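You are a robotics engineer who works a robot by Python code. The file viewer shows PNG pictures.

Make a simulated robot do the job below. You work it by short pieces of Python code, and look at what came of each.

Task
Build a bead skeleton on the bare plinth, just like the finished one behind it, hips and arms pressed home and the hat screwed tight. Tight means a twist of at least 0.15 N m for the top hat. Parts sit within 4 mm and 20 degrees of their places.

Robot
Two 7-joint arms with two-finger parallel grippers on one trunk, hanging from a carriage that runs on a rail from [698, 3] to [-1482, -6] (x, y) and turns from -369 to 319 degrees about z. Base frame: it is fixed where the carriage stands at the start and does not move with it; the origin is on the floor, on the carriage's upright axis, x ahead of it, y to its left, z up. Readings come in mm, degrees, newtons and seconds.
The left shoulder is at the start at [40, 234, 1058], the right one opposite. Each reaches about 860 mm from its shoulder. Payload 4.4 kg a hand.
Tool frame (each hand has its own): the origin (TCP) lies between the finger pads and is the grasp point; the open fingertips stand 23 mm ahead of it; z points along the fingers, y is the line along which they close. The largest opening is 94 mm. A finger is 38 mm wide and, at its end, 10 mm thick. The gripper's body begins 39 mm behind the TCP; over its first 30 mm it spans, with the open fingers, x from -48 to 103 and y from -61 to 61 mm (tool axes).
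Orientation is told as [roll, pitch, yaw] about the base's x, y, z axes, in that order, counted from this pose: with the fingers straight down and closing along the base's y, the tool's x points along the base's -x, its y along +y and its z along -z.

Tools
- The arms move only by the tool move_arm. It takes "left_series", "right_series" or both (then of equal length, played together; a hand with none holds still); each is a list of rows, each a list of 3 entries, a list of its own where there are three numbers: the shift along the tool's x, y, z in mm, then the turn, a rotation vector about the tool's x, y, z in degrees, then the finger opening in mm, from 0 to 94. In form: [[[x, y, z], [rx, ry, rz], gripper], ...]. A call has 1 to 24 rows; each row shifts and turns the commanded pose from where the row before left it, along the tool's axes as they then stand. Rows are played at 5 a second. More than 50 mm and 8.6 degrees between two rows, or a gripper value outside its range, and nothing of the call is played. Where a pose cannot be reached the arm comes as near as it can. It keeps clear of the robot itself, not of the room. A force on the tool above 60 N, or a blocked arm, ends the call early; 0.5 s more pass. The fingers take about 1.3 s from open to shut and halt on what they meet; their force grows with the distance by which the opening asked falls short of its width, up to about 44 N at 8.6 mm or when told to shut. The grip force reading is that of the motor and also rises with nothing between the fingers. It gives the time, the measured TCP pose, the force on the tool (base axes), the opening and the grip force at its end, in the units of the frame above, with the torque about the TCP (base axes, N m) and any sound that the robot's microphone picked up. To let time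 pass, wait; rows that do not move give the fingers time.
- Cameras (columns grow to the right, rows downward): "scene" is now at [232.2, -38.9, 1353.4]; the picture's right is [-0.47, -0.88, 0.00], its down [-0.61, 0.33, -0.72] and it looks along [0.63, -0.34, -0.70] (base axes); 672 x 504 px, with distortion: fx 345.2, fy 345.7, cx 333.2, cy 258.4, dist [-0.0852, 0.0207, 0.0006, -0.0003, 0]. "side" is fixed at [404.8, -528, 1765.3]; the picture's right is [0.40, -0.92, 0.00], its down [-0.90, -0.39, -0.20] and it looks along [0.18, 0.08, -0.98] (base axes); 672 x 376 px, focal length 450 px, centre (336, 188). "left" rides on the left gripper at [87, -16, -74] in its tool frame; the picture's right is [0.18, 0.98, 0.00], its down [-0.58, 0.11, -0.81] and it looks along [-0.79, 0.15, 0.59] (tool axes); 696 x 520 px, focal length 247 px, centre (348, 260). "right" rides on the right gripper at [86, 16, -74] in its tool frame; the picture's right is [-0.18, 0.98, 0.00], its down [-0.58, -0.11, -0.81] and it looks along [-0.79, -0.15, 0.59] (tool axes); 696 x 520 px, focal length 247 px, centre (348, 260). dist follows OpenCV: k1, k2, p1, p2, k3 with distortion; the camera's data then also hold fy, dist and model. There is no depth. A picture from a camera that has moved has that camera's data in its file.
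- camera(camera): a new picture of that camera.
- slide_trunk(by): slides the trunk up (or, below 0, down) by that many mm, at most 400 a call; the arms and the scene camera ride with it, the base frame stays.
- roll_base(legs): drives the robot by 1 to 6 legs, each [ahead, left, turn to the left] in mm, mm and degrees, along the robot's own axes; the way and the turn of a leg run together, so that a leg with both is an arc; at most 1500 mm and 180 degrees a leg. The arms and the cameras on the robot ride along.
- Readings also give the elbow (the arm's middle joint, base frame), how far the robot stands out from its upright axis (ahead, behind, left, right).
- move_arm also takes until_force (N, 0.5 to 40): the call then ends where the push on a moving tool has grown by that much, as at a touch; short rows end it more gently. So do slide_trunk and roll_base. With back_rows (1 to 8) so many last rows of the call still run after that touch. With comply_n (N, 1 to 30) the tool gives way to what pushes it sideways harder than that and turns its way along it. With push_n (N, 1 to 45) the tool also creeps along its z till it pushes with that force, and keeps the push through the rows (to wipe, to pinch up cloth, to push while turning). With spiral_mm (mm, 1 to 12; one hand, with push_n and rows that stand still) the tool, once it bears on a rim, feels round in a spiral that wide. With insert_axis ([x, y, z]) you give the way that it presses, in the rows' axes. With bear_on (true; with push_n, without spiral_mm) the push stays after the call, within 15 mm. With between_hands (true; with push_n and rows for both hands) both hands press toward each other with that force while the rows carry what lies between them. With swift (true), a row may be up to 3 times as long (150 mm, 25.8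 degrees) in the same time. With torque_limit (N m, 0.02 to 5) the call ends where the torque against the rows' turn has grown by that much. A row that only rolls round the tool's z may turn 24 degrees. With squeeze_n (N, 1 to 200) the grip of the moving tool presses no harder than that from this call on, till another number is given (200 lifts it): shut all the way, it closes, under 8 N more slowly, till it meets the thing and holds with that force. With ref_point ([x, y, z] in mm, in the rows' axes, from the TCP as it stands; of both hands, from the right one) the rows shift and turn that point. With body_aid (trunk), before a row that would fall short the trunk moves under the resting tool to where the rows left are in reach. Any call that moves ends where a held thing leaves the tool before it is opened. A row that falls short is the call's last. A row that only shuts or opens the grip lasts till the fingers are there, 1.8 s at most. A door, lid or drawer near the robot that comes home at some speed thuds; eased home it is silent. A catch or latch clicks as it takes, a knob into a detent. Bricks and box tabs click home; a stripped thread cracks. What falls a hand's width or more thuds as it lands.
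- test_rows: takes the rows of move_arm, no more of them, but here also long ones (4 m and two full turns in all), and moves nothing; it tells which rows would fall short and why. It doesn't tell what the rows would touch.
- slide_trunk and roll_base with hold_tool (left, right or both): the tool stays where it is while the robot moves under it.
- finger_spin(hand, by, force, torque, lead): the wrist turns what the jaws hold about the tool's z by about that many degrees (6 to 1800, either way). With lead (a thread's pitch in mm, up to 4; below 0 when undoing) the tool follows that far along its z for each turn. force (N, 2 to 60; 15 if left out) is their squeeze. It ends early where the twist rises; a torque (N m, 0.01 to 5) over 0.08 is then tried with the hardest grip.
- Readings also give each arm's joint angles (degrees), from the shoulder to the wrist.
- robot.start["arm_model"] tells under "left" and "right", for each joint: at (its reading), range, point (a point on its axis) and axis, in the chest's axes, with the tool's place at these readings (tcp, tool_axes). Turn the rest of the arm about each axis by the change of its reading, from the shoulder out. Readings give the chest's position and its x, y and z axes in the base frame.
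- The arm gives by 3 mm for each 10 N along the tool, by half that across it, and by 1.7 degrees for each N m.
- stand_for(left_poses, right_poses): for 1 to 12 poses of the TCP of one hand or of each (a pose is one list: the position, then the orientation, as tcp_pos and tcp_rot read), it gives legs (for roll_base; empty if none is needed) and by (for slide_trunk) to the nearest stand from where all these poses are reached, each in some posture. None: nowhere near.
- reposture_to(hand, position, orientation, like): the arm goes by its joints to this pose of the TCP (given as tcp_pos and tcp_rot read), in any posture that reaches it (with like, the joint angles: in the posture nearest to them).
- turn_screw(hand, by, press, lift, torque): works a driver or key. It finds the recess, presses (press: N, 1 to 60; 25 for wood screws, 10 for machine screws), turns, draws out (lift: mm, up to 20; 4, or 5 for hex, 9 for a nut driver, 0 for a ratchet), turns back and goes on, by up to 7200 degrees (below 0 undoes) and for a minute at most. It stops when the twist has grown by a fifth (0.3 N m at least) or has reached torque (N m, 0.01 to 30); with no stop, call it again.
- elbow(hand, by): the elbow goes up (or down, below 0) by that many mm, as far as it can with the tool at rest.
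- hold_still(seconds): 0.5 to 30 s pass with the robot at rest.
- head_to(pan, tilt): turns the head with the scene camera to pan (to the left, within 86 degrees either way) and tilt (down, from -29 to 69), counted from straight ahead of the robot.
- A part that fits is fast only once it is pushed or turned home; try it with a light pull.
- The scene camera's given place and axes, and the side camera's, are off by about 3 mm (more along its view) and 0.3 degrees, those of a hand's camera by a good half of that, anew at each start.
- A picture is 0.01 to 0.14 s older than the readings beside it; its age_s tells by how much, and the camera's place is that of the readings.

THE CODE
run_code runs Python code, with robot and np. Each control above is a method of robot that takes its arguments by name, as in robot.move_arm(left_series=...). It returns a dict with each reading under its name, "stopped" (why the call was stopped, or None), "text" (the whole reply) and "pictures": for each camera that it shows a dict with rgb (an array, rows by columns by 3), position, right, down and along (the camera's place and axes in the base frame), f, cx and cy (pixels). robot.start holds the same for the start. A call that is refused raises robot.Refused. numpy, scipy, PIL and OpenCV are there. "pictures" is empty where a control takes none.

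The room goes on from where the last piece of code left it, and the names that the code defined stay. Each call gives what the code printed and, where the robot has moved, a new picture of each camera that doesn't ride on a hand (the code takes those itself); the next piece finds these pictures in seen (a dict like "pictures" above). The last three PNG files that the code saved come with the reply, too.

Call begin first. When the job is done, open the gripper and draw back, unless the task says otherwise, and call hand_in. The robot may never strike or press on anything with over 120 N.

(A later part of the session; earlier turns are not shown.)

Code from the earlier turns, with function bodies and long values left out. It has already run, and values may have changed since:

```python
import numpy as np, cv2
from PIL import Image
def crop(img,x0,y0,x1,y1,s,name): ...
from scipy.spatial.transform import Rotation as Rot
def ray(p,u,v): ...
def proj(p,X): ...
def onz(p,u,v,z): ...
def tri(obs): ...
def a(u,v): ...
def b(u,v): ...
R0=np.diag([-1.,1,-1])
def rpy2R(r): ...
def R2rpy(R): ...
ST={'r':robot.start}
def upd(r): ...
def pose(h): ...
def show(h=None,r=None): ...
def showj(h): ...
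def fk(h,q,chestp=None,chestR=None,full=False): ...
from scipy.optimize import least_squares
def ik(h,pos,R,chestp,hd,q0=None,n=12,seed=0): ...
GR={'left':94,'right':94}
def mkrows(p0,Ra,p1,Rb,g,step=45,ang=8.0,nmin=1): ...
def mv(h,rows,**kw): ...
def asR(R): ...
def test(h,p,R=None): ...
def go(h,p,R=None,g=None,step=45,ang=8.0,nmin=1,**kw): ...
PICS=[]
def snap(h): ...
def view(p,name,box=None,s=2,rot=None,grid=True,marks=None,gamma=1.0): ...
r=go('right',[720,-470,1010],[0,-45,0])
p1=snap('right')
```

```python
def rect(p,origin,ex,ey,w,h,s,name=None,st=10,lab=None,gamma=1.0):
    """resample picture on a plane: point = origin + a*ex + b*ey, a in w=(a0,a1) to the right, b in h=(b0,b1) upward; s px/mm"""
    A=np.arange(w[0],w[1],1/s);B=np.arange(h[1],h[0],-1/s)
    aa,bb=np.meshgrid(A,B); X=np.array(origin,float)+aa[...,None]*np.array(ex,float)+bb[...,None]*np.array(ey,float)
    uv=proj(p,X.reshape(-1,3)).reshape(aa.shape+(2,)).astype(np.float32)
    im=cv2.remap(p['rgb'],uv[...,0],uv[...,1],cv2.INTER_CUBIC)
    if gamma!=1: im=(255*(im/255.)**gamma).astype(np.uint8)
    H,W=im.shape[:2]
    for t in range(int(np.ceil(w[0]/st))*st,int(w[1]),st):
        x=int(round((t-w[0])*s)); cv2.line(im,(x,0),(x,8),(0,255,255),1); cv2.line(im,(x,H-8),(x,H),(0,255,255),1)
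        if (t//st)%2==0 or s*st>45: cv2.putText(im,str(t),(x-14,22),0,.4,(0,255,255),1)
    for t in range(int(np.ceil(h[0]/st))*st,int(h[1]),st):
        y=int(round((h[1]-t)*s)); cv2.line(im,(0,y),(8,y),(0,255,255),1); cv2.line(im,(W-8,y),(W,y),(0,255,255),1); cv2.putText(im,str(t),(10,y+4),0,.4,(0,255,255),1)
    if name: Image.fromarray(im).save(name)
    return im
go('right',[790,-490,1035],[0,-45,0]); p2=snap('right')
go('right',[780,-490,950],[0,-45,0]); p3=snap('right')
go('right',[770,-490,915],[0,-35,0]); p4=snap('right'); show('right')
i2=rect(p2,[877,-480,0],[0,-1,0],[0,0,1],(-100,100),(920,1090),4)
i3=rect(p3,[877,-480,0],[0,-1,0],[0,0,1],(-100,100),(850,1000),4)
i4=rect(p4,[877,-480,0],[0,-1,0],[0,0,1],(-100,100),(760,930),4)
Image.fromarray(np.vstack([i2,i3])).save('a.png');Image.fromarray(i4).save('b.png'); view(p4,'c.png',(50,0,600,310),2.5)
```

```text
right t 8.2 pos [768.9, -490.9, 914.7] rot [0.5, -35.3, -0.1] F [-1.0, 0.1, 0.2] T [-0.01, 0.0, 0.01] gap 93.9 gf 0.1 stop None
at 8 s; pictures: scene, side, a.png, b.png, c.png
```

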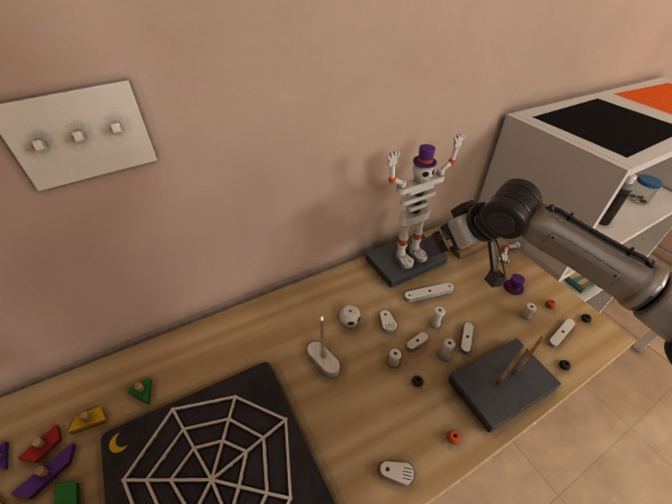

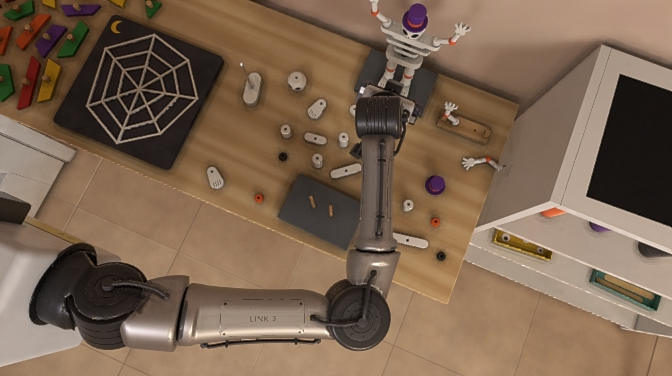

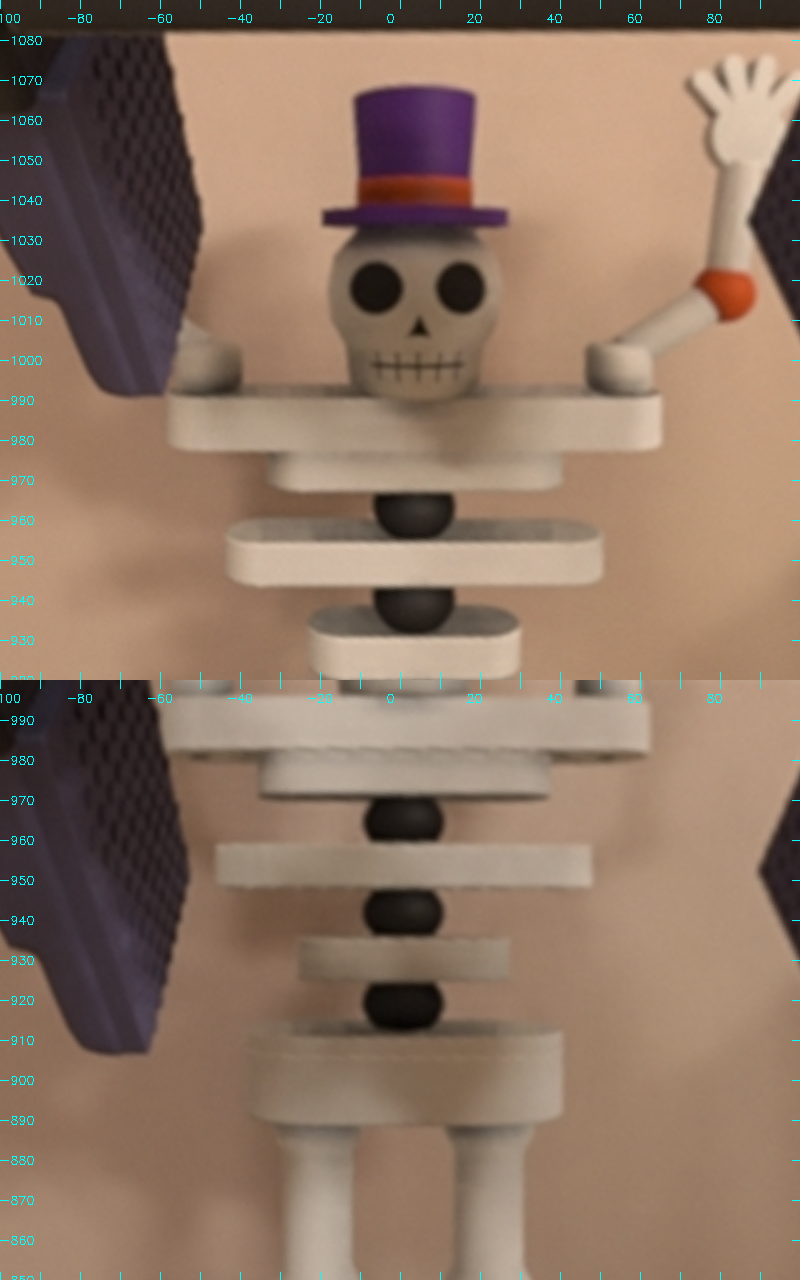

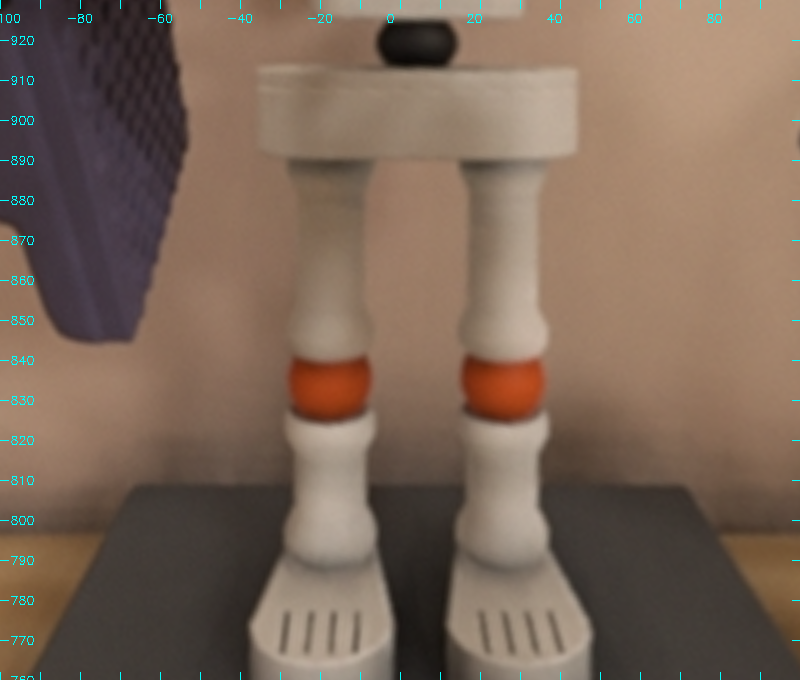

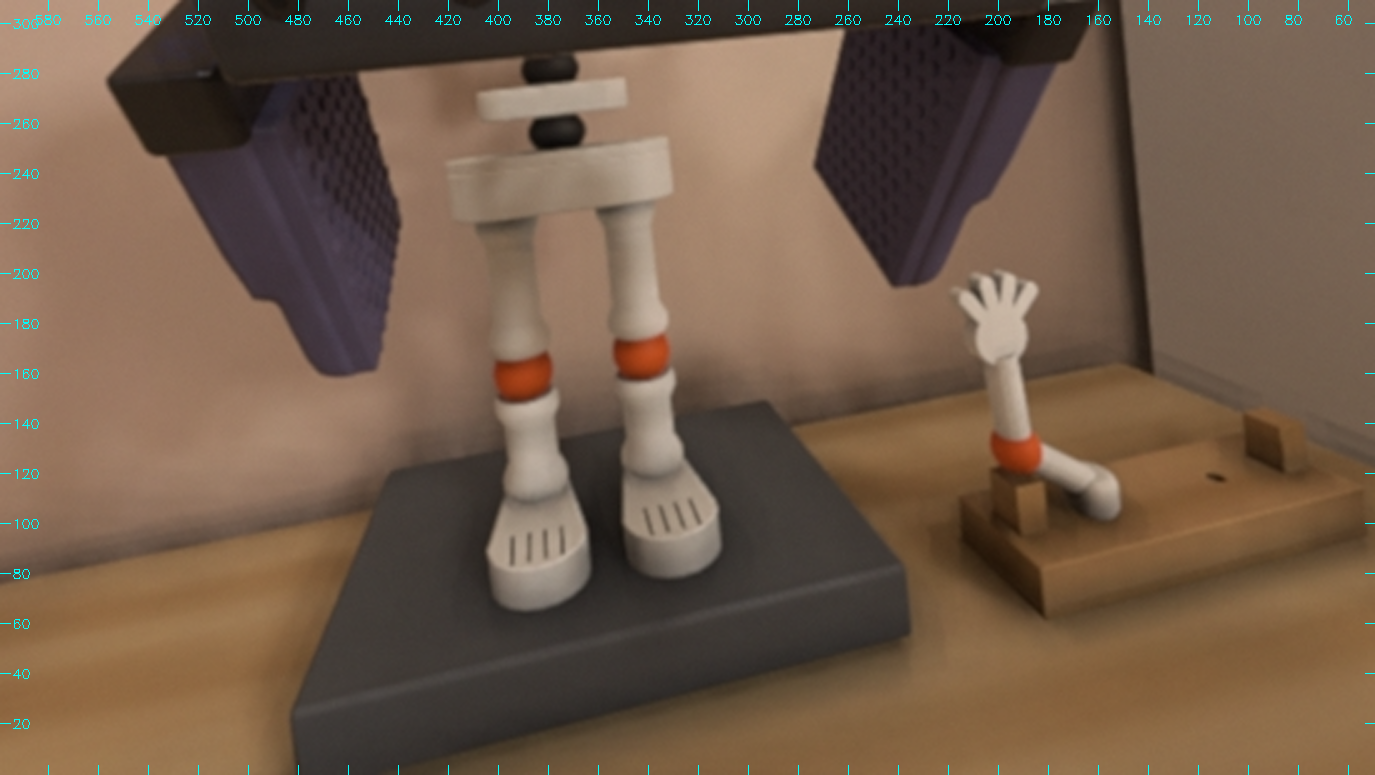

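```python
go('right',[690,-490,960],[0,-10,0])
L=[];ims=[]
for k in range(8):
    d=[[10,0,0],[0,10,0],[0,0,-10],[-10,0,0]][k%4]
    mv('right',[[d,[0,0,0],94]]); mv('right',[[[-x for x in d],[0,0,0],94],[[0,0,0],[0,0,0],94]])
    p=snap('right'); ims.append(p); tp,tR=pose('right')
    fp,fR=fk('right',ST['r']['right_joint angles'])
    print(tp,np.array(ST['r']['right_tcp_rot']),'fk',fp,R2rpy(fR),'cam in tool',tR.T@(p['position']-tp),np.round(tR.T@p['along'],4).tolist(),ST['r']['chest position'])
g0=cv2.cvtColor(ims[0]['rgb'],cv2.COLOR_RGB2GRAY).astype(np.float32)[0:150,150:550]
for p in ims[1:]:
    g=cv2.cvtColor(p['rgb'],cv2.COLOR_RGB2GRAY).astype(np.float32)[0:150,150:550]
    W=np.eye(2,3,dtype=np.float32); cc,W=cv2.findTransformECC(g0,g,W,cv2.MOTION_TRANSLATION); print(np.round(W[:,2],2).tolist(),round(cc,4))
view(ims[0],'a.png')
```

```text
[ 690.1 -488.7  959.8] [ 0.  -9.8  0. ] fk [ 690.9 -489.   959.8] [-0.  -9.8 -0.1] cam in tool [ 85.5  14.3 -75.1] [-0.7917, -0.1507, 0.5921] [193.0, 2.1, 1061.3]
[ 690.3 -490.5  959.5] [ 0.  -9.8  0. ] fk [ 690.6 -489.   959.8] [-0.  -9.8 -0.2] cam in tool [ 86.9  16.  -75.7] [-0.7932, -0.15, 0.5903] [193.3, 2.4, 1061.3]
[ 689.3 -489.9  959. ] [ 0.  -9.8  0. ] fk [ 689.6 -488.3  959.9] [ 0.  -9.9 -0.1] cam in tool [ 87.6  15.5 -74.6] [-0.7929, -0.1515, 0.5903] [193.1, 2.2, 1061.3]
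[ 689.8 -490.   960.2] [ 0.  -9.9  0. ] fk [ 689.3 -488.1  960.2] [-0.1 -9.9 -0. ] cam in tool [ 87.2  16.9 -74.9] [-0.7915, -0.1496, 0.5924] [193.5, 2.2, 1061.0]
[ 690.5 -490.2  959.4] [-0.1 -9.8  0. ] fk [ 689.6 -488.5  958.6] [-0.  -9.8 -0.1] cam in tool [ 88.4  15.6 -73.1] [-0.7925, -0.1506, 0.5911] [192.9, 2.1, 1061.0]
[ 690.3 -489.4  959.4] [ 0.  -9.8  0. ] fk [ 689.8 -489.1  960.6] [-0.  -9.9 -0.1] cam in tool [ 86.   15.5 -75.6] [-0.7926, -0.1492, 0.5911] [193.2, 1.9, 1061.0]
[ 690.6 -491.7  959.3] [ 0.  -9.8  0. ] fk [ 690.  -488.9  958.4] [-0.1 -9.7 -0. ] cam in tool [ 88.1  17.1 -73.4] [-0.7927, -0.1499, 0.5908] [193.1, 2.3, 1061.0]
[ 690.8 -490.2  960.9] [-0.1 -9.9  0. ] fk [ 690.2 -488.6  959.1] [-0.1 -9.9 -0.1] cam in tool [ 87.  16. -74.] [-0.7905, -0.1495, 0.594] [193.3, 2.2, 1061.0]
[0.4099999964237213, 0.3199999928474426] 0.9852
[0.1599999964237213, 2.2300000190734863] 0.9868
[-0.8199999928474426, 1.7599999904632568] 0.9898
[0.49000000953674316, 2.440000057220459] 0.9774
[0.3400000035762787, 1.2599999904632568] 0.9865
[0.7599999904632568, 1.8799999952316284] 0.9964
[0.5099999904632568, 1.100000023841858] 0.9967
at 20 s; pictures: scene, side, a.png
```

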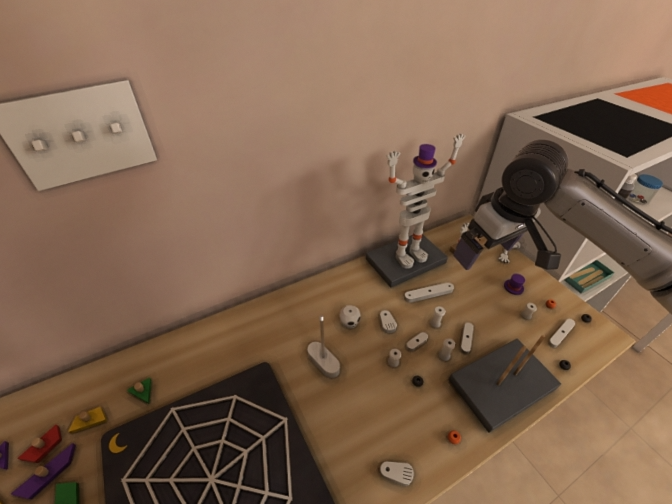

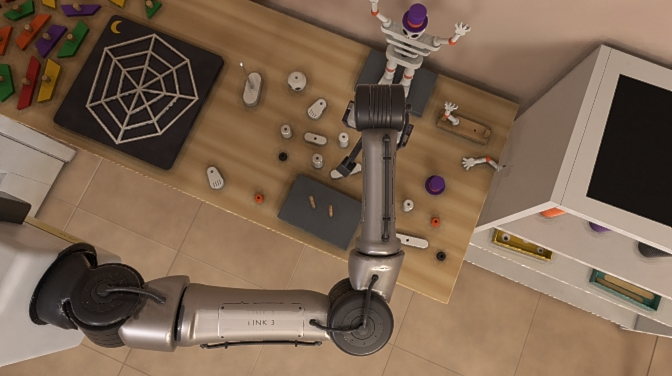

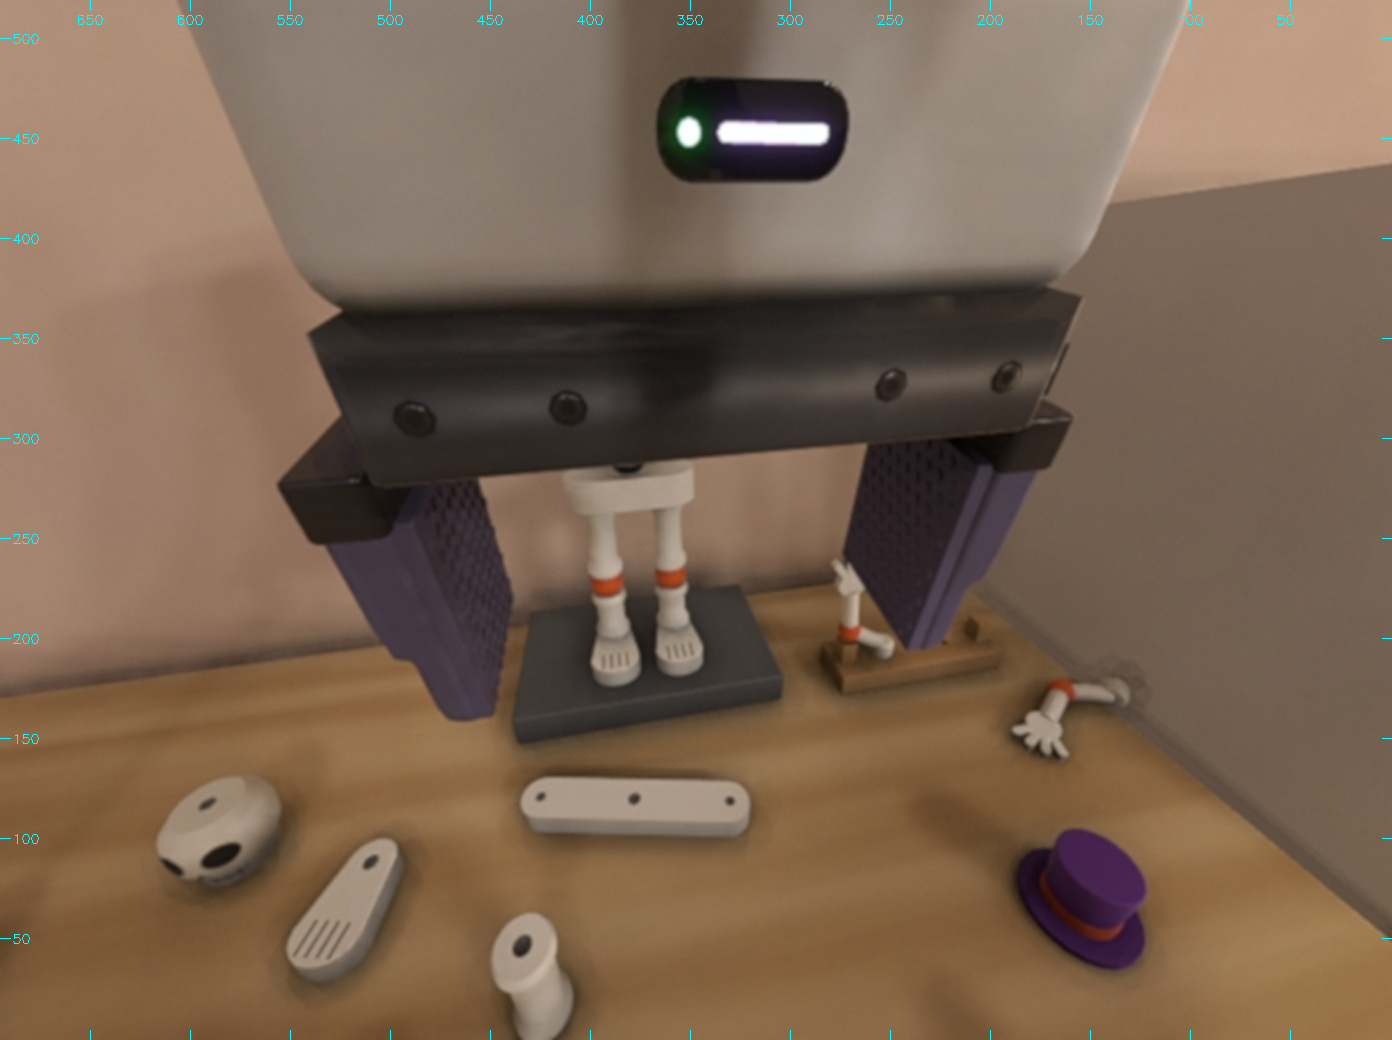

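```python
def shift(p,g0,box=(150,0,550,150)):
    g=cv2.cvtColor(p['rgb'],cv2.COLOR_RGB2GRAY).astype(np.float32)[box[1]:box[3],box[0]:box[2]]
    W=np.eye(2,3,dtype=np.float32); cc,W=cv2.findTransformECC(g0,g,W,cv2.MOTION_TRANSLATION); return np.round(W[:,2].astype(float),2)
Xr=onz(ims[0],350,75,775); print(Xr)
for p in ims: print('pred',np.round(proj(p,Xr)-[350,75],2).tolist(),'seen',shift(p,g0).tolist(),p['age_s'])
for k in range(6):
    d=[[10,0,0],[-10,0,0],[0,10,0],[0,-10,0],[0,0,-10],[0,0,10]][k]
    mv('right',[[d,[0,0,0],94]]); mv('right',[[[-x for x in d],[0,0,0],94]])
    print('from',d)
    for j in range(3):
        p=snap('right'); tp,tR=pose('right')
        print('   ',ST['r']['time'],tp,p['position'],'pred',np.round(proj(p,Xr)-[350,75],2).tolist(),'seen',shift(p,g0).tolist())
        upd(robot.hold_still(seconds=0.5))
```

```text
[ 714.3 -487.8  775. ]
pred [-0.01, 0.0] seen [0.0, -0.0] 0.014
pred [0.19, 0.74] seen [0.41, 0.32] 0.036
pred [0.75, 3.65] seen [0.16, 2.23] 0.024
pred [-1.4, 2.62] seen [-0.82, 1.76] 0.047
pred [0.86, 3.93] seen [0.49, 2.44] 0.019
pred [-1.27, 0.16] seen [0.34, 1.26] 0.039
pred [0.43, 3.32] seen [0.76, 1.88] 0.044
pred [-0.43, 1.38] seen [0.51, 1.1] 0.034
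from [10, 0, 0]
    21.0 [ 690.7 -489.9  959. ] [ 591.4 -474.1 1017.7] pred [0.29, 2.85] seen [-0.49, 2.36]
    21.5 [ 690.8 -490.   959.2] [ 591.5 -474.2 1017.8] pred [0.28, 2.37] seen [-0.23, 2.1]
    22.0 [ 690.9 -490.   959.3] [ 591.5 -474.2 1017.9] pred [0.26, 2.24] seen [-0.29, 2.04]
from [-10, 0, 0]
    23.7 [ 690.3 -489.8  957.9] [ 591.9 -474.4 1017.7] pred [0.59, 1.57] seen [0.29, 1.64]
    24.2 [ 690.5 -489.6  957.8] [ 592.1 -473.3 1017.6] pred [-0.95, 2.02] seen [-0.09, 1.61]
    24.7 [ 690.5 -489.6  957.8] [ 592.1 -473.3 1017.6] pred [-0.99, 2.02] seen [-0.12, 1.59]
from [0, 10, 0]
    26.4 [ 689.4 -489.7  959.8] [ 592.  -473.4 1017.6] pred [-0.97, 2.15] seen [-0.13, 1.71]
    26.9 [ 689.4 -489.6  959.7] [ 592.  -473.3 1017.6] pred [-0.96, 2.15] seen [-0.14, 1.72]
    27.4 [ 689.4 -489.6  959.7] [ 592.  -473.3 1017.6] pred [-0.94, 2.12] seen [-0.11, 1.69]
from [0, -10, 0]
    29.1 [ 690.9 -490.3  959.4] [ 593.2 -473.6 1018.2] pred [-0.63, 0.24] seen [0.5, 0.38]
    29.6 [ 690.7 -490.5  959.3] [ 593.  -473.8 1018.2] pred [-0.5, 0.53] seen [0.58, 0.62]
    30.1 [ 690.7 -490.6  959.3] [ 592.9 -473.9 1018.2] pred [-0.33, 0.65] seen [0.7, 0.67]
from [0, 0, -10]
    31.7 [ 691.7 -490.6  959.9] [ 593.7 -473.5 1018. ] pred [-1.02, 0.03] seen [0.2, 0.19]
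    32.2 [ 691.6 -490.8  959.8] [ 593.6 -473.7 1017.9] pred [-0.7, 0.03] seen [0.51, 0.27]
    32.7 [ 691.6 -490.8  959.8] [ 593.6 -473.7 1017.9] pred [-0.7, 0.02] seen [0.63, 0.22]
from [0, 0, 10]
    34.5 [ 691.8 -490.7  958.9] [ 592.8 -474.  1017.8] pred [-0.14, 0.98] seen [1.11, 1.03]
    35.0 [ 691.9 -490.6  958.8] [ 593.  -473.9 1017.8] pred [-0.36, 0.74] seen [0.73, 0.86]
    35.5 [ 691.9 -490.5  958.8] [ 593.  -473.9 1017.7] pred [-0.37, 0.84] seen [0.7, 0.98]
at 36 s; pictures: scene, side
```

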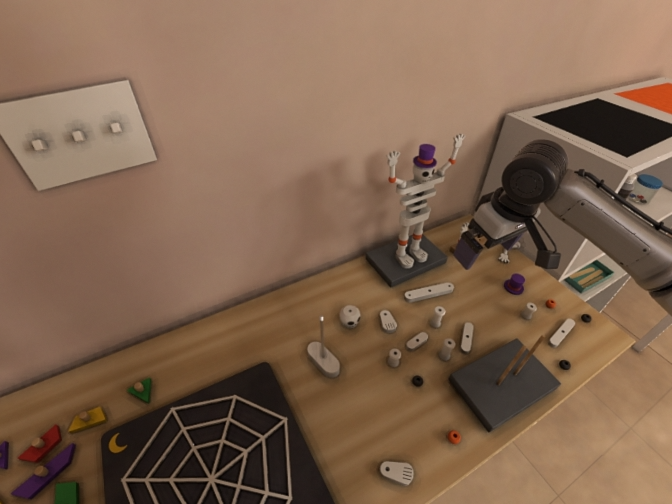

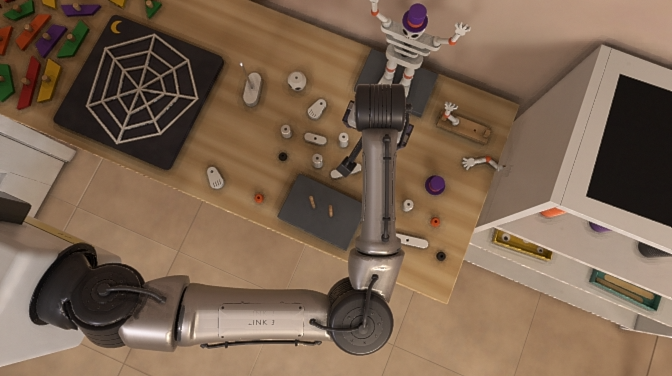

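```python
q0=np.array([65,60,-48,100,80,-95,20.])
T={'foot1':(511,-177,785),'foot2':(758,-338,785),'skull':(783,-267,800),'hips':(726,-177,800),'shoulder':(764,-463,785),'hat':(685,-653,800),'blk3':(530,-720,785),'blk2':(505,-565,785),'arm1':(836,-615,830),'arm2':(775,-720,785),'rod':(525,-443,900),'rodhi':(525,-443,960)}
for bx,hd in [(250,-10),(330,-25),(400,-20),(400,-35),(450,-35)]:
    s=''
    for k,p in T.items():
        o=ik('right',np.array(p,float),R0,[bx,0,1057],hd,q0,n=1)
        s+=f"{k}:{'%d/%d'%(o[0][3],o[0][5]) if o else 'NO'} "
    print(bx,hd,s)
    for p,rr in [((525,-330,930),(0,-45,-90)),((600,-350,930),(0,-45,-130)),((525,-330,1050),(0,-45,-90))]:
        o=ik('left',np.array(p,float),rpy2R(rr),[bx,0,1057],hd,np.array([96,20,-66,60,96,-60,60.]),n=3)
        print('    left',p,rr,o[:1])
```

```text
250 -10 foot1:141/-89 foot2:92/-95 skull:89/-97 hips:102/-98 shoulder:81/-94 hat:70/-90 blk3:82/-75 blk2:115/-70 arm1:NO arm2:NO rod:131/-95 rodhi:130/-103 
    left (525, -330, 930) (0, -45, -90) [array([ 81.3,  -8.8, -85.4, 104.2,  57.3, -60.2,  37.5])]
    left (600, -350, 930) (0, -45, -130) [array([ 83.6, -10.5, -84.1,  74.6, 110.6, -59.3, -42.3])]
    left (525, -330, 1050) (0, -45, -90) [array([120.5,  -8.2, -97. , 101.6,  88.7, -35.3,  42.3])]
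330 -25 foot1:NO foot2:96/-97 skull:93/-98 hips:106/-114 shoulder:84/-95 hat:72/-93 blk3:82/-86 blk2:116/-82 arm1:NO arm2:NO rod:133/-101 rodhi:132/-105 
    left (525, -330, 930) (0, -45, -90) [array([ 81.7,  -3.6, -86.5, 118.1,  46.6, -72.6,  59.6])]
    left (600, -350, 930) (0, -45, -130) [array([ 74.8,   3.1, -75.7,  99.1,  86.8, -61.4, -14. ])]
    left (525, -330, 1050) (0, -45, -90) [array([102. ,  -3. , -80.2, 115.4,  66.3, -68.3,  61.5])]
400 -20 foot1:NO foot2:115/-98 skull:113/-99 hips:124/-101 shoulder:104/-95 hat:89/-88 blk3:93/-70 blk2:125/-61 arm1:68/-96 arm2:55/-89 rod:NO rodhi:NO 
    left (525, -330, 930) (0, -45, -90) [array([ 86.2, -16.2, -90.4, 116.8,  45.8, -72.9,  68.6])]
    left (600, -350, 930) (0, -45, -130) [array([ 79.5,  -5.9, -83. , 101.2,  84.9, -55. ,  -5.2])]
    left (525, -330, 1050) (0, -45, -90) [array([136.7, -13.8, -96.1, 114. ,  74.7, -37. ,  82.8])]
400 -35 foot1:NO foot2:102/-98 skull:100/-113 hips:113/-99 shoulder:90/-96 hat:75/-98 blk3:83/-89 blk2:117/-82 arm1:NO arm2:10/-80 rod:136/-102 rodhi:135/-112 
    left (525, -330, 930) (0, -45, -90) [array([ 86.9,  -5.7, -90.4, 123.9,  43.6, -80.3,  77.7])]
    left (600, -350, 930) (0, -45, -130) [array([ 75.8,   8.5, -78.2, 112.1,  75.3, -59.2,   6.8])]
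    left (525, -330, 1050) (0, -45, -90) []
450 -35 foot1:NO foot2:112/-98 skull:111/-114 hips:123/-100 shoulder:100/-97 hat:84/-94 blk3:88/-85 blk2:121/-79 arm1:61/-96 arm2:45/-86 rod:142/-98 rodhi:141/-102 
    left (525, -330, 930) (0, -45, -90) [array([ 89.4, -13.6, -91.9, 122.2,  43.8, -82.6,  84.3])]
    left (600, -350, 930) (0, -45, -130) [array([ 77.2,   3.3, -81.1, 114.1,  70. , -58.9,  15.8])]
    left (525, -330, 1050) (0, -45, -90) [array([111.2, -11.2, -81.7, 119.3,  64.9, -75.3,  84.7])]
at 36 s; pictures: none, as the robot has not moved
```

```python
go('right',[620,-420,985],[0,0,0])
r=upd(robot.roll_base(legs=[[58,0,0],[0,0,-10]])); show(); showj('right')
upd(robot.head_to(pan=-38,tilt=50))
SV=[]
def look(h,p,R,wait=0.5):
    t=test(h,p,R)['text']
    if 'every row is in reach' not in t: print('skip',p,R,t); return None
    go(h,p,R); upd(robot.hold_still(seconds=wait)); return snap(h)
for p,R in [([600,-440,960],[0,0,0]),([600,-440,960],[0,20,0]),([680,-400,950],[0,20,0]),([720,-330,960],[0,15,0]),([660,-330,960],[0,10,-40]),([640,-420,950],[0,10,-70]),([600,-520,950],[0,10,-70]),([620,-560,950],[0,10,-30]),([660,-560,950],[0,10,10]),([660,-480,950],[0,10,45]),([640,-380,950],[0,10,70]),([600,-300,970],[0,10,30])]:
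    q=look('right',p,R)
    if q is not None: SV.append(q); print(q['id'],q['q'])
ims=[view(q,None,(0,0,696,310),1,rot=True,grid=False) for q in SV]
while len(ims)%2: ims.append(ims[0]*0)
M=np.vstack([np.hstack(ims[i:i+2]) for i in range(0,len(ims),2)])
Image.fromarray(M[:930]).save('a.png');Image.fromarray(M[930:]).save('b.png')
```

```text
left t 38.9 pos [625.5, 198.7, 1080.8] rot [0.0, 0.1, -10.3] F [-0.1, -0.5, 0.3] T [-0.01, 0.04, -0.01] gap 93.7 gf 0.1 stop None
right t 38.9 pos [593.2, -488.8, 985.7] rot [-0.1, 0.0, -10.3] F [-0.2, 0.1, -1.0] T [0.03, -0.01, -0.01] gap 93.9 gf 0.0 stop None
right q [66.0, 73.0, -46.7, 114.0, 91.8, -111.3, 38.8] elbow [313.4, -604.2, 1029.4] chest [248.5, 1.3, 1062.8] base [249.9, -0.5, -10.1]
OFF by [ 2.   2.7 -1.2] 0.37430548402298636 time: 40.9
30 [64.0, 68.9, -49.3, 119.5, 89.7, -108.6, 37.3]
31 [83.7, 65.6, -75.3, 109.6, 102.7, -115.9, 37.0]
32 [98.2, 52.1, -95.4, 95.8, 106.7, -107.1, 34.9]
OFF by [1.3 1.1 2.8] 0.14142134726243272 time: 45.2
33 [98.1, 42.8, -93.6, 93.8, 106.0, -102.6, 41.8]
34 [99.4, 54.4, -92.5, 111.2, 106.9, -93.5, 87.5]
OFF by [-1.5 -1.  -3.8] 0.20000000000000107 time: 49.0
35 [99.5, 67.2, -94.2, 109.9, 104.9, -90.9, 102.7]
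36 [98.7, 78.4, -92.0, 105.5, 103.2, -96.1, 87.8]
37 [97.4, 73.1, -91.8, 94.0, 99.6, -102.6, 42.1]
38 [95.8, 66.3, -90.4, 88.7, 92.5, -105.1, 2.2]
39 [96.9, 63.6, -91.4, 102.6, 91.1, -103.8, -16.5]
40 [98.4, 58.4, -91.6, 116.5, 92.5, -102.5, -22.4]
OFF by [-3.2 -2.5  0.2] 0.12855751236208296 time: 59.9
41 [101.3, 53.5, -90.5, 124.3, 105.8, -101.7, 31.4]
at 60 s; pictures: scene, side, a.png, b.png
```

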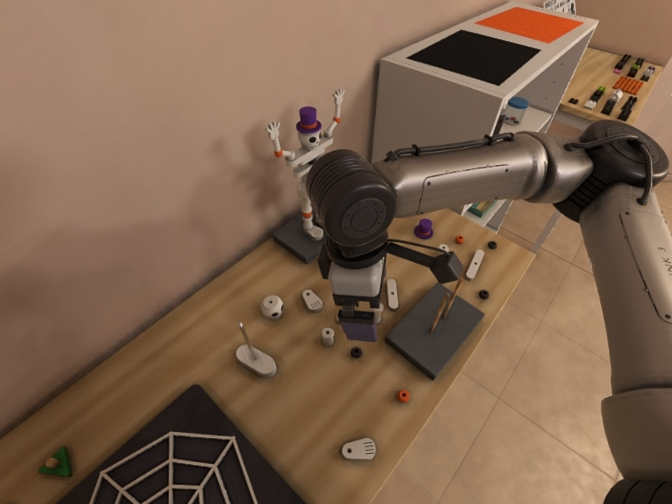

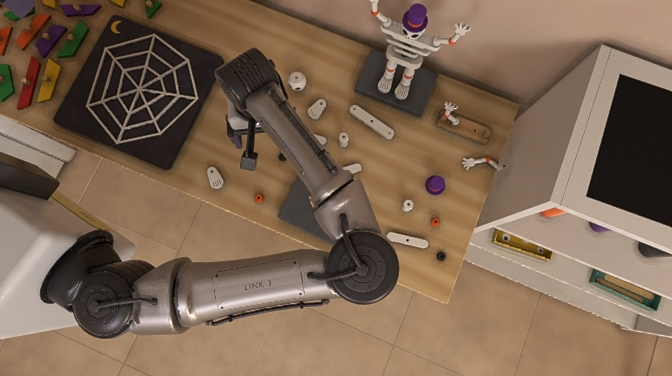

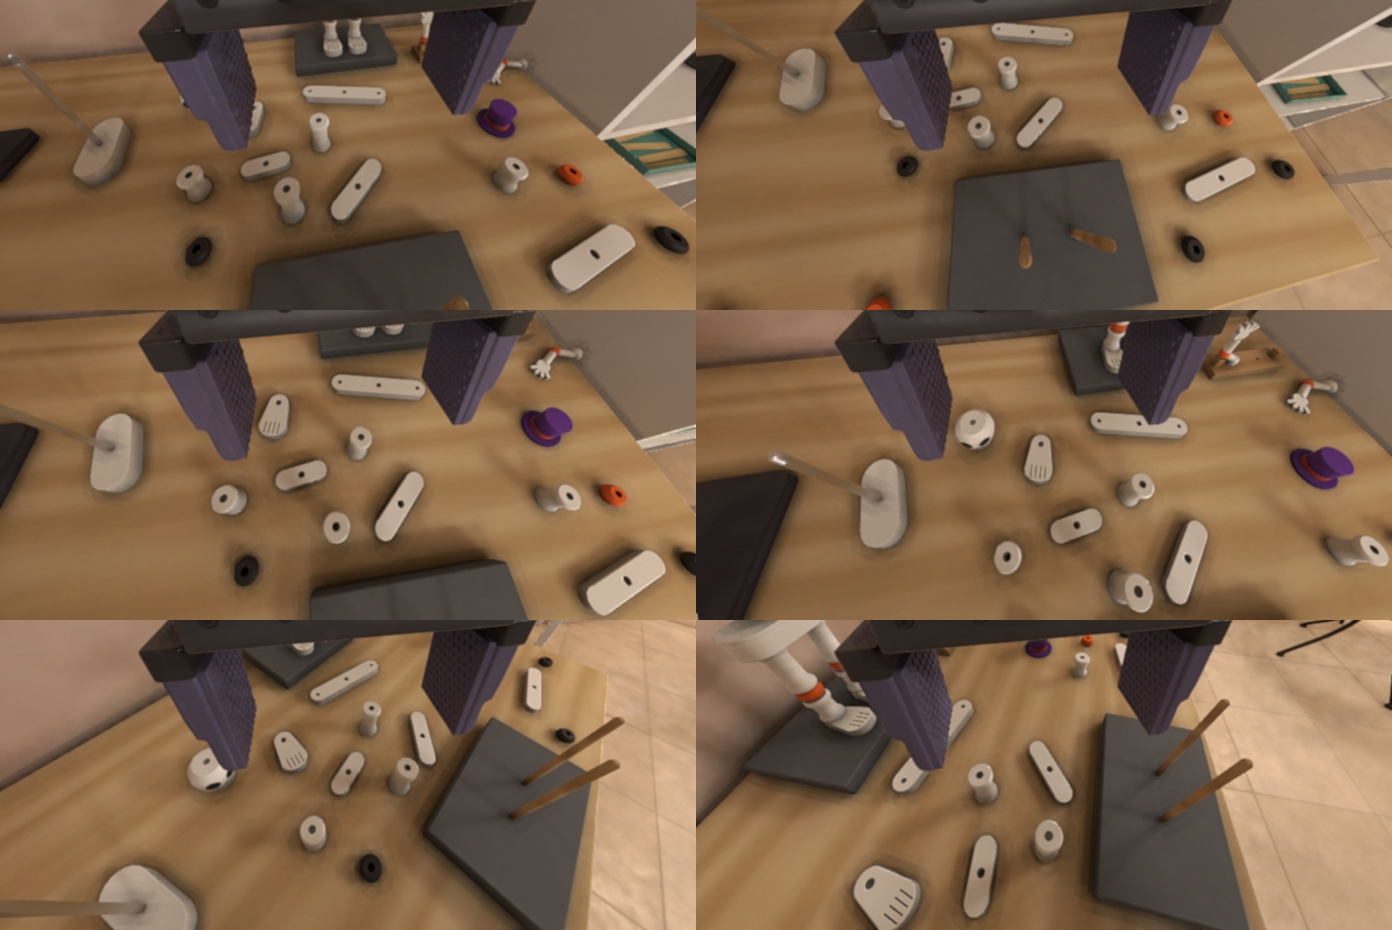

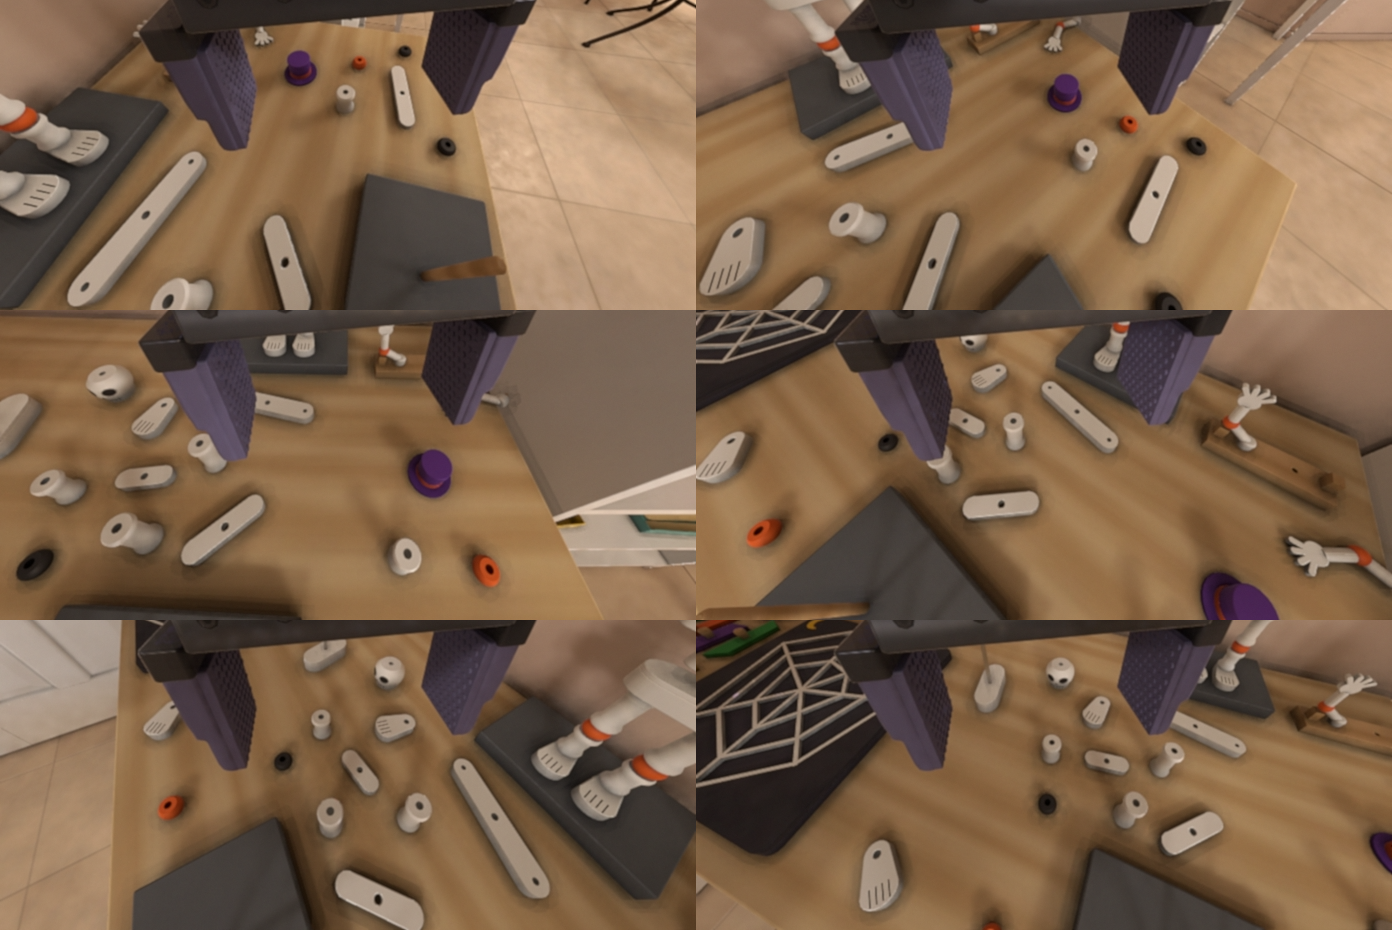

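```python
LM={'foot1':[511,-176.6,776],'foot2':[758,-338,776],'shin1':[662,-293,795],'thigh1':[625.4,-387.6,810],'thigh2':[693,-421.5,810],'rib_s':[675,-359,772],'rib_m':[633,-454.4,772],'shoulder':[764.3,-463,774],'shL':[776.6,-414.6,774],'shR':[754,-511.5,774],'skull':[782.7,-266.6,802],'shin2':[612.6,-610,795]}
LM['rib_l']=onz(*b(870,960),772).tolist()
LM={k:np.array(v,float) for k,v in LM.items()}
def blob(p,X,rad=3.2,search=7,dbg=False):
    """dark hole in a bright top face: resample on the horizontal plane, return pixel of its centre and its diameter"""
    s=5;A=np.arange(-14,14.01,1/s);aa,bb=np.meshgrid(A,A)
    XX=np.array(X)+np.stack([aa,bb,0*aa],-1)
    if (np.array(X)-p['position'])@p['along']<30: return None
    uv=proj(p,XX.reshape(-1,3)).reshape(aa.shape+(2,)).astype(np.float32)
    c=proj(p,X)
    if not(8<c[0]<p['rgb'].shape[1]-8 and 8<c[1]<p['rgb'].shape[0]-8): return None
    g=cv2.remap(p['rgb'][...,2].astype(np.float32),uv[...,0],uv[...,1],cv2.INTER_CUBIC,borderMode=cv2.BORDER_REPLICATE)
    k=np.arange(-7*s,7*s+1)/s;rr=np.hypot(*np.meshgrid(k,k))
    ki=(rr<rad*.8)*1.;ko=((rr>rad+1.2)&(rr<rad+3))*1.
    resp=cv2.filter2D(g,-1,ko/ko.sum()-ki/ki.sum()); resp[np.hypot(aa,bb)>search]=-99
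    j,i=np.unravel_index(resp.argmax(),resp.shape); cx,cy=aa[j,i],bb[j,i]
    for it in range(3):
        r=np.hypot(aa-cx,bb-cy); ring=g[(r>rad+1.5)&(r<rad+2.8)]; hi=np.median(ring); lo=g[r<1.2].mean()
        if hi-lo<25 or ring.std()>0.22*(hi-lo) or hi<95: return None
        w=np.clip(((hi-g)/(hi-lo)-.3)/.4,0,1)*(r<rad+2)
        cx,cy=(w*aa).sum()/w.sum(),(w*bb).sum()/w.sum()
    return proj(p,np.array(X)+[cx,cy,0]),2*np.sqrt(w.sum()/np.pi)/s
def moved(p,dr,dt):
    """camera pose changed by a turn (rad) and shift (mm) in its own axes"""
    C=np.stack([p['right'],p['down'],p['along']],1); U,_,V=np.linalg.svd(C); C=U@V
    C2=C@Rot.from_rotvec(dr).as_matrix(); q=dict(p); q['position']=p['position']+C@dt; q['right'],q['down'],q['along']=C2.T; return q
def bundle(views,LM,obs,he0=np.zeros(6),fixLM=False):
    names=sorted({o[1] for o in obs}); nv=len(views)
    def unpack(x): return x[:6],x[6:6+6*nv].reshape(nv,6),x[6+6*nv:].reshape(-1,3)
    def f(x):
        he,dv,dl=unpack(x); cams=[moved(moved(v,d[:3]/1000,d[3:]),he[:3]/1000,he[3:]) for v,d in zip(views,dv)]
        r=[(proj(cams[i],LM[n]+dl[names.index(n)])-uv)/0.3 for i,n,uv in obs]
        return np.r_[np.concatenate(r),(dv[:,:3]/1.5).ravel(),(dv[:,3:]/.6).ravel(),he[:3]/4,he[3:]/2.5,dl.ravel()/(0.2 if fixLM else 10)]
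    o=least_squares(f,np.r_[he0,np.zeros(6*nv+3*len(names))],loss='soft_l1',f_scale=2)
    he,dv,dl=unpack(o.x); res=f(o.x)[:2*len(obs)].reshape(-1,2)*.3
    cov=np.linalg.inv(o.jac.T@o.jac)
    return he,dv,{n:LM[n]+dl[i] for i,n in enumerate(names)},res,np.sqrt(np.diag(cov))[:6]
obs=[];dia={}
for i,p in enumerate(SV):
    for n,X in LM.items():
        o=blob(p,X,rad=2.4 if n in('shL','shR') else 3.2)
        if o is not None: obs.append((i,n,o[0])); dia.setdefault(n,[]).append(o[1])
print(len(obs),{n:(len(v),round(float(np.median(v)),1)) for n,v in dia.items()})
he,dv,L2,res,sd=bundle(SV,LM,obs)
print('he',he,sd,'rms',np.sqrt((res**2).mean()),np.abs(res).max()); print(dv)
for n in L2: print(n,L2[n])
```

```text
111 {'shin1': (7, 5.8), 'thigh1': (9, 6.0), 'thigh2': (11, 5.8), 'rib_s': (10, 5.8), 'rib_m': (12, 5.8), 'shoulder': (11, 5.5), 'shL': (10, 4.5), 'shR': (11, 4.4), 'shin2': (8, 5.5), 'rib_l': (6, 5.7), 'foot2': (9, 5.6), 'skull': (5, 5.7), 'foot1': (2, 5.8)}
he [-2.  -1.4  0.8  0.7  2.2 -1.2] [1.3 1.7 1.8 0.5 1.1 1.2] rms 0.06340716761853962 0.24202722361599172
[[ 0.1  0.1  0.2  0.4  0.1 -0.7]
 [-0.5 -0.2  0.4 -0.2  0.2  0.1]
 [-0.8  1.   0.7  1.   0.6  0.2]
 [ 1.1 -1.1 -0.1 -0.1 -0.3 -1. ]
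 [-1.3  1.1 -0.7 -0.1  0.6  0.4]
 [ 0.5 -0.3 -0.6 -0.5 -0.3 -0.5]
 [-1.   0.2 -0.1  0.2  0.2  1.1]
 [-0.1  0.5 -0.1  0.1 -0.1  0.3]
 [ 1.1 -0.8  0.5  0.  -0.6 -0. ]
 [ 0.   0.6  0.3  0.4 -0.1 -0.2]
 [-0.3 -1.2 -0.5 -1.9  0.1  0.6]
 [ 0.8 -0.1  0.1  0.1 -0.3 -0.4]]
foot1 [ 511.5 -175.7  774.6]
foot2 [ 759.3 -340.3  774.4]
rib_l [ 540.3 -642.2  772.7]
rib_m [ 632.9 -456.4  772.3]
rib_s [ 675.9 -361.3  772.4]
shL [ 776.7 -417.3  774.4]
shR [ 753.8 -515.   774.4]
shin1 [ 663.4 -294.3  796.7]
shin2 [ 610.9 -613.8  796.4]
shoulder [ 765.3 -466.2  774.4]
skull [ 784.7 -267.9  803. ]
thigh1 [ 625.6 -389.5  810.6]
thigh2 [ 693.7 -424.2  810.6]
at 60 s; pictures: none, as the robot has not moved
```

```python
HE={'right':he.copy(),'left':np.zeros(6)}
def cal(p): return moved(p,HE[p['cam']][:3]/1000,HE[p['cam']][3:]) if p['cam'] in HE else p
LM=L2
RV=[]
for p,R in [([545,-443,945],[0,0,0]),([535,-455,942],[0,0,-60]),([535,-430,942],[0,0,60]),([570,-443,945],[0,-25,0])]:
    q=look('right',p,R)
    if q is not None: RV.append(q); print(q['id'],q['q'])
ims=[]
for q in RV:
    c=proj(cal(q),[526.5,-445,880]); ims.append(cv2.resize(view(q,None,(c[0]-90,max(c[1]-80,0),c[0]+90,max(c[1]-80,0)+160),4,rot=True),(720,640)))
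Image.fromarray(np.vstack([np.hstack(ims[:2]),np.hstack(ims[2:4])])).save('a.png')
```

```text
42 [97.7, 81.4, -89.0, 128.2, 96.3, -95.9, 36.9]
43 [94.4, 84.3, -87.0, 128.9, 94.8, -95.5, 94.8]
44 [89.8, 81.9, -82.4, 131.8, 94.7, -95.6, -20.1]
45 [85.0, 88.9, -79.8, 135.0, 79.2, -73.5, 37.6]
at 71 s; pictures: scene, side, a.png
```

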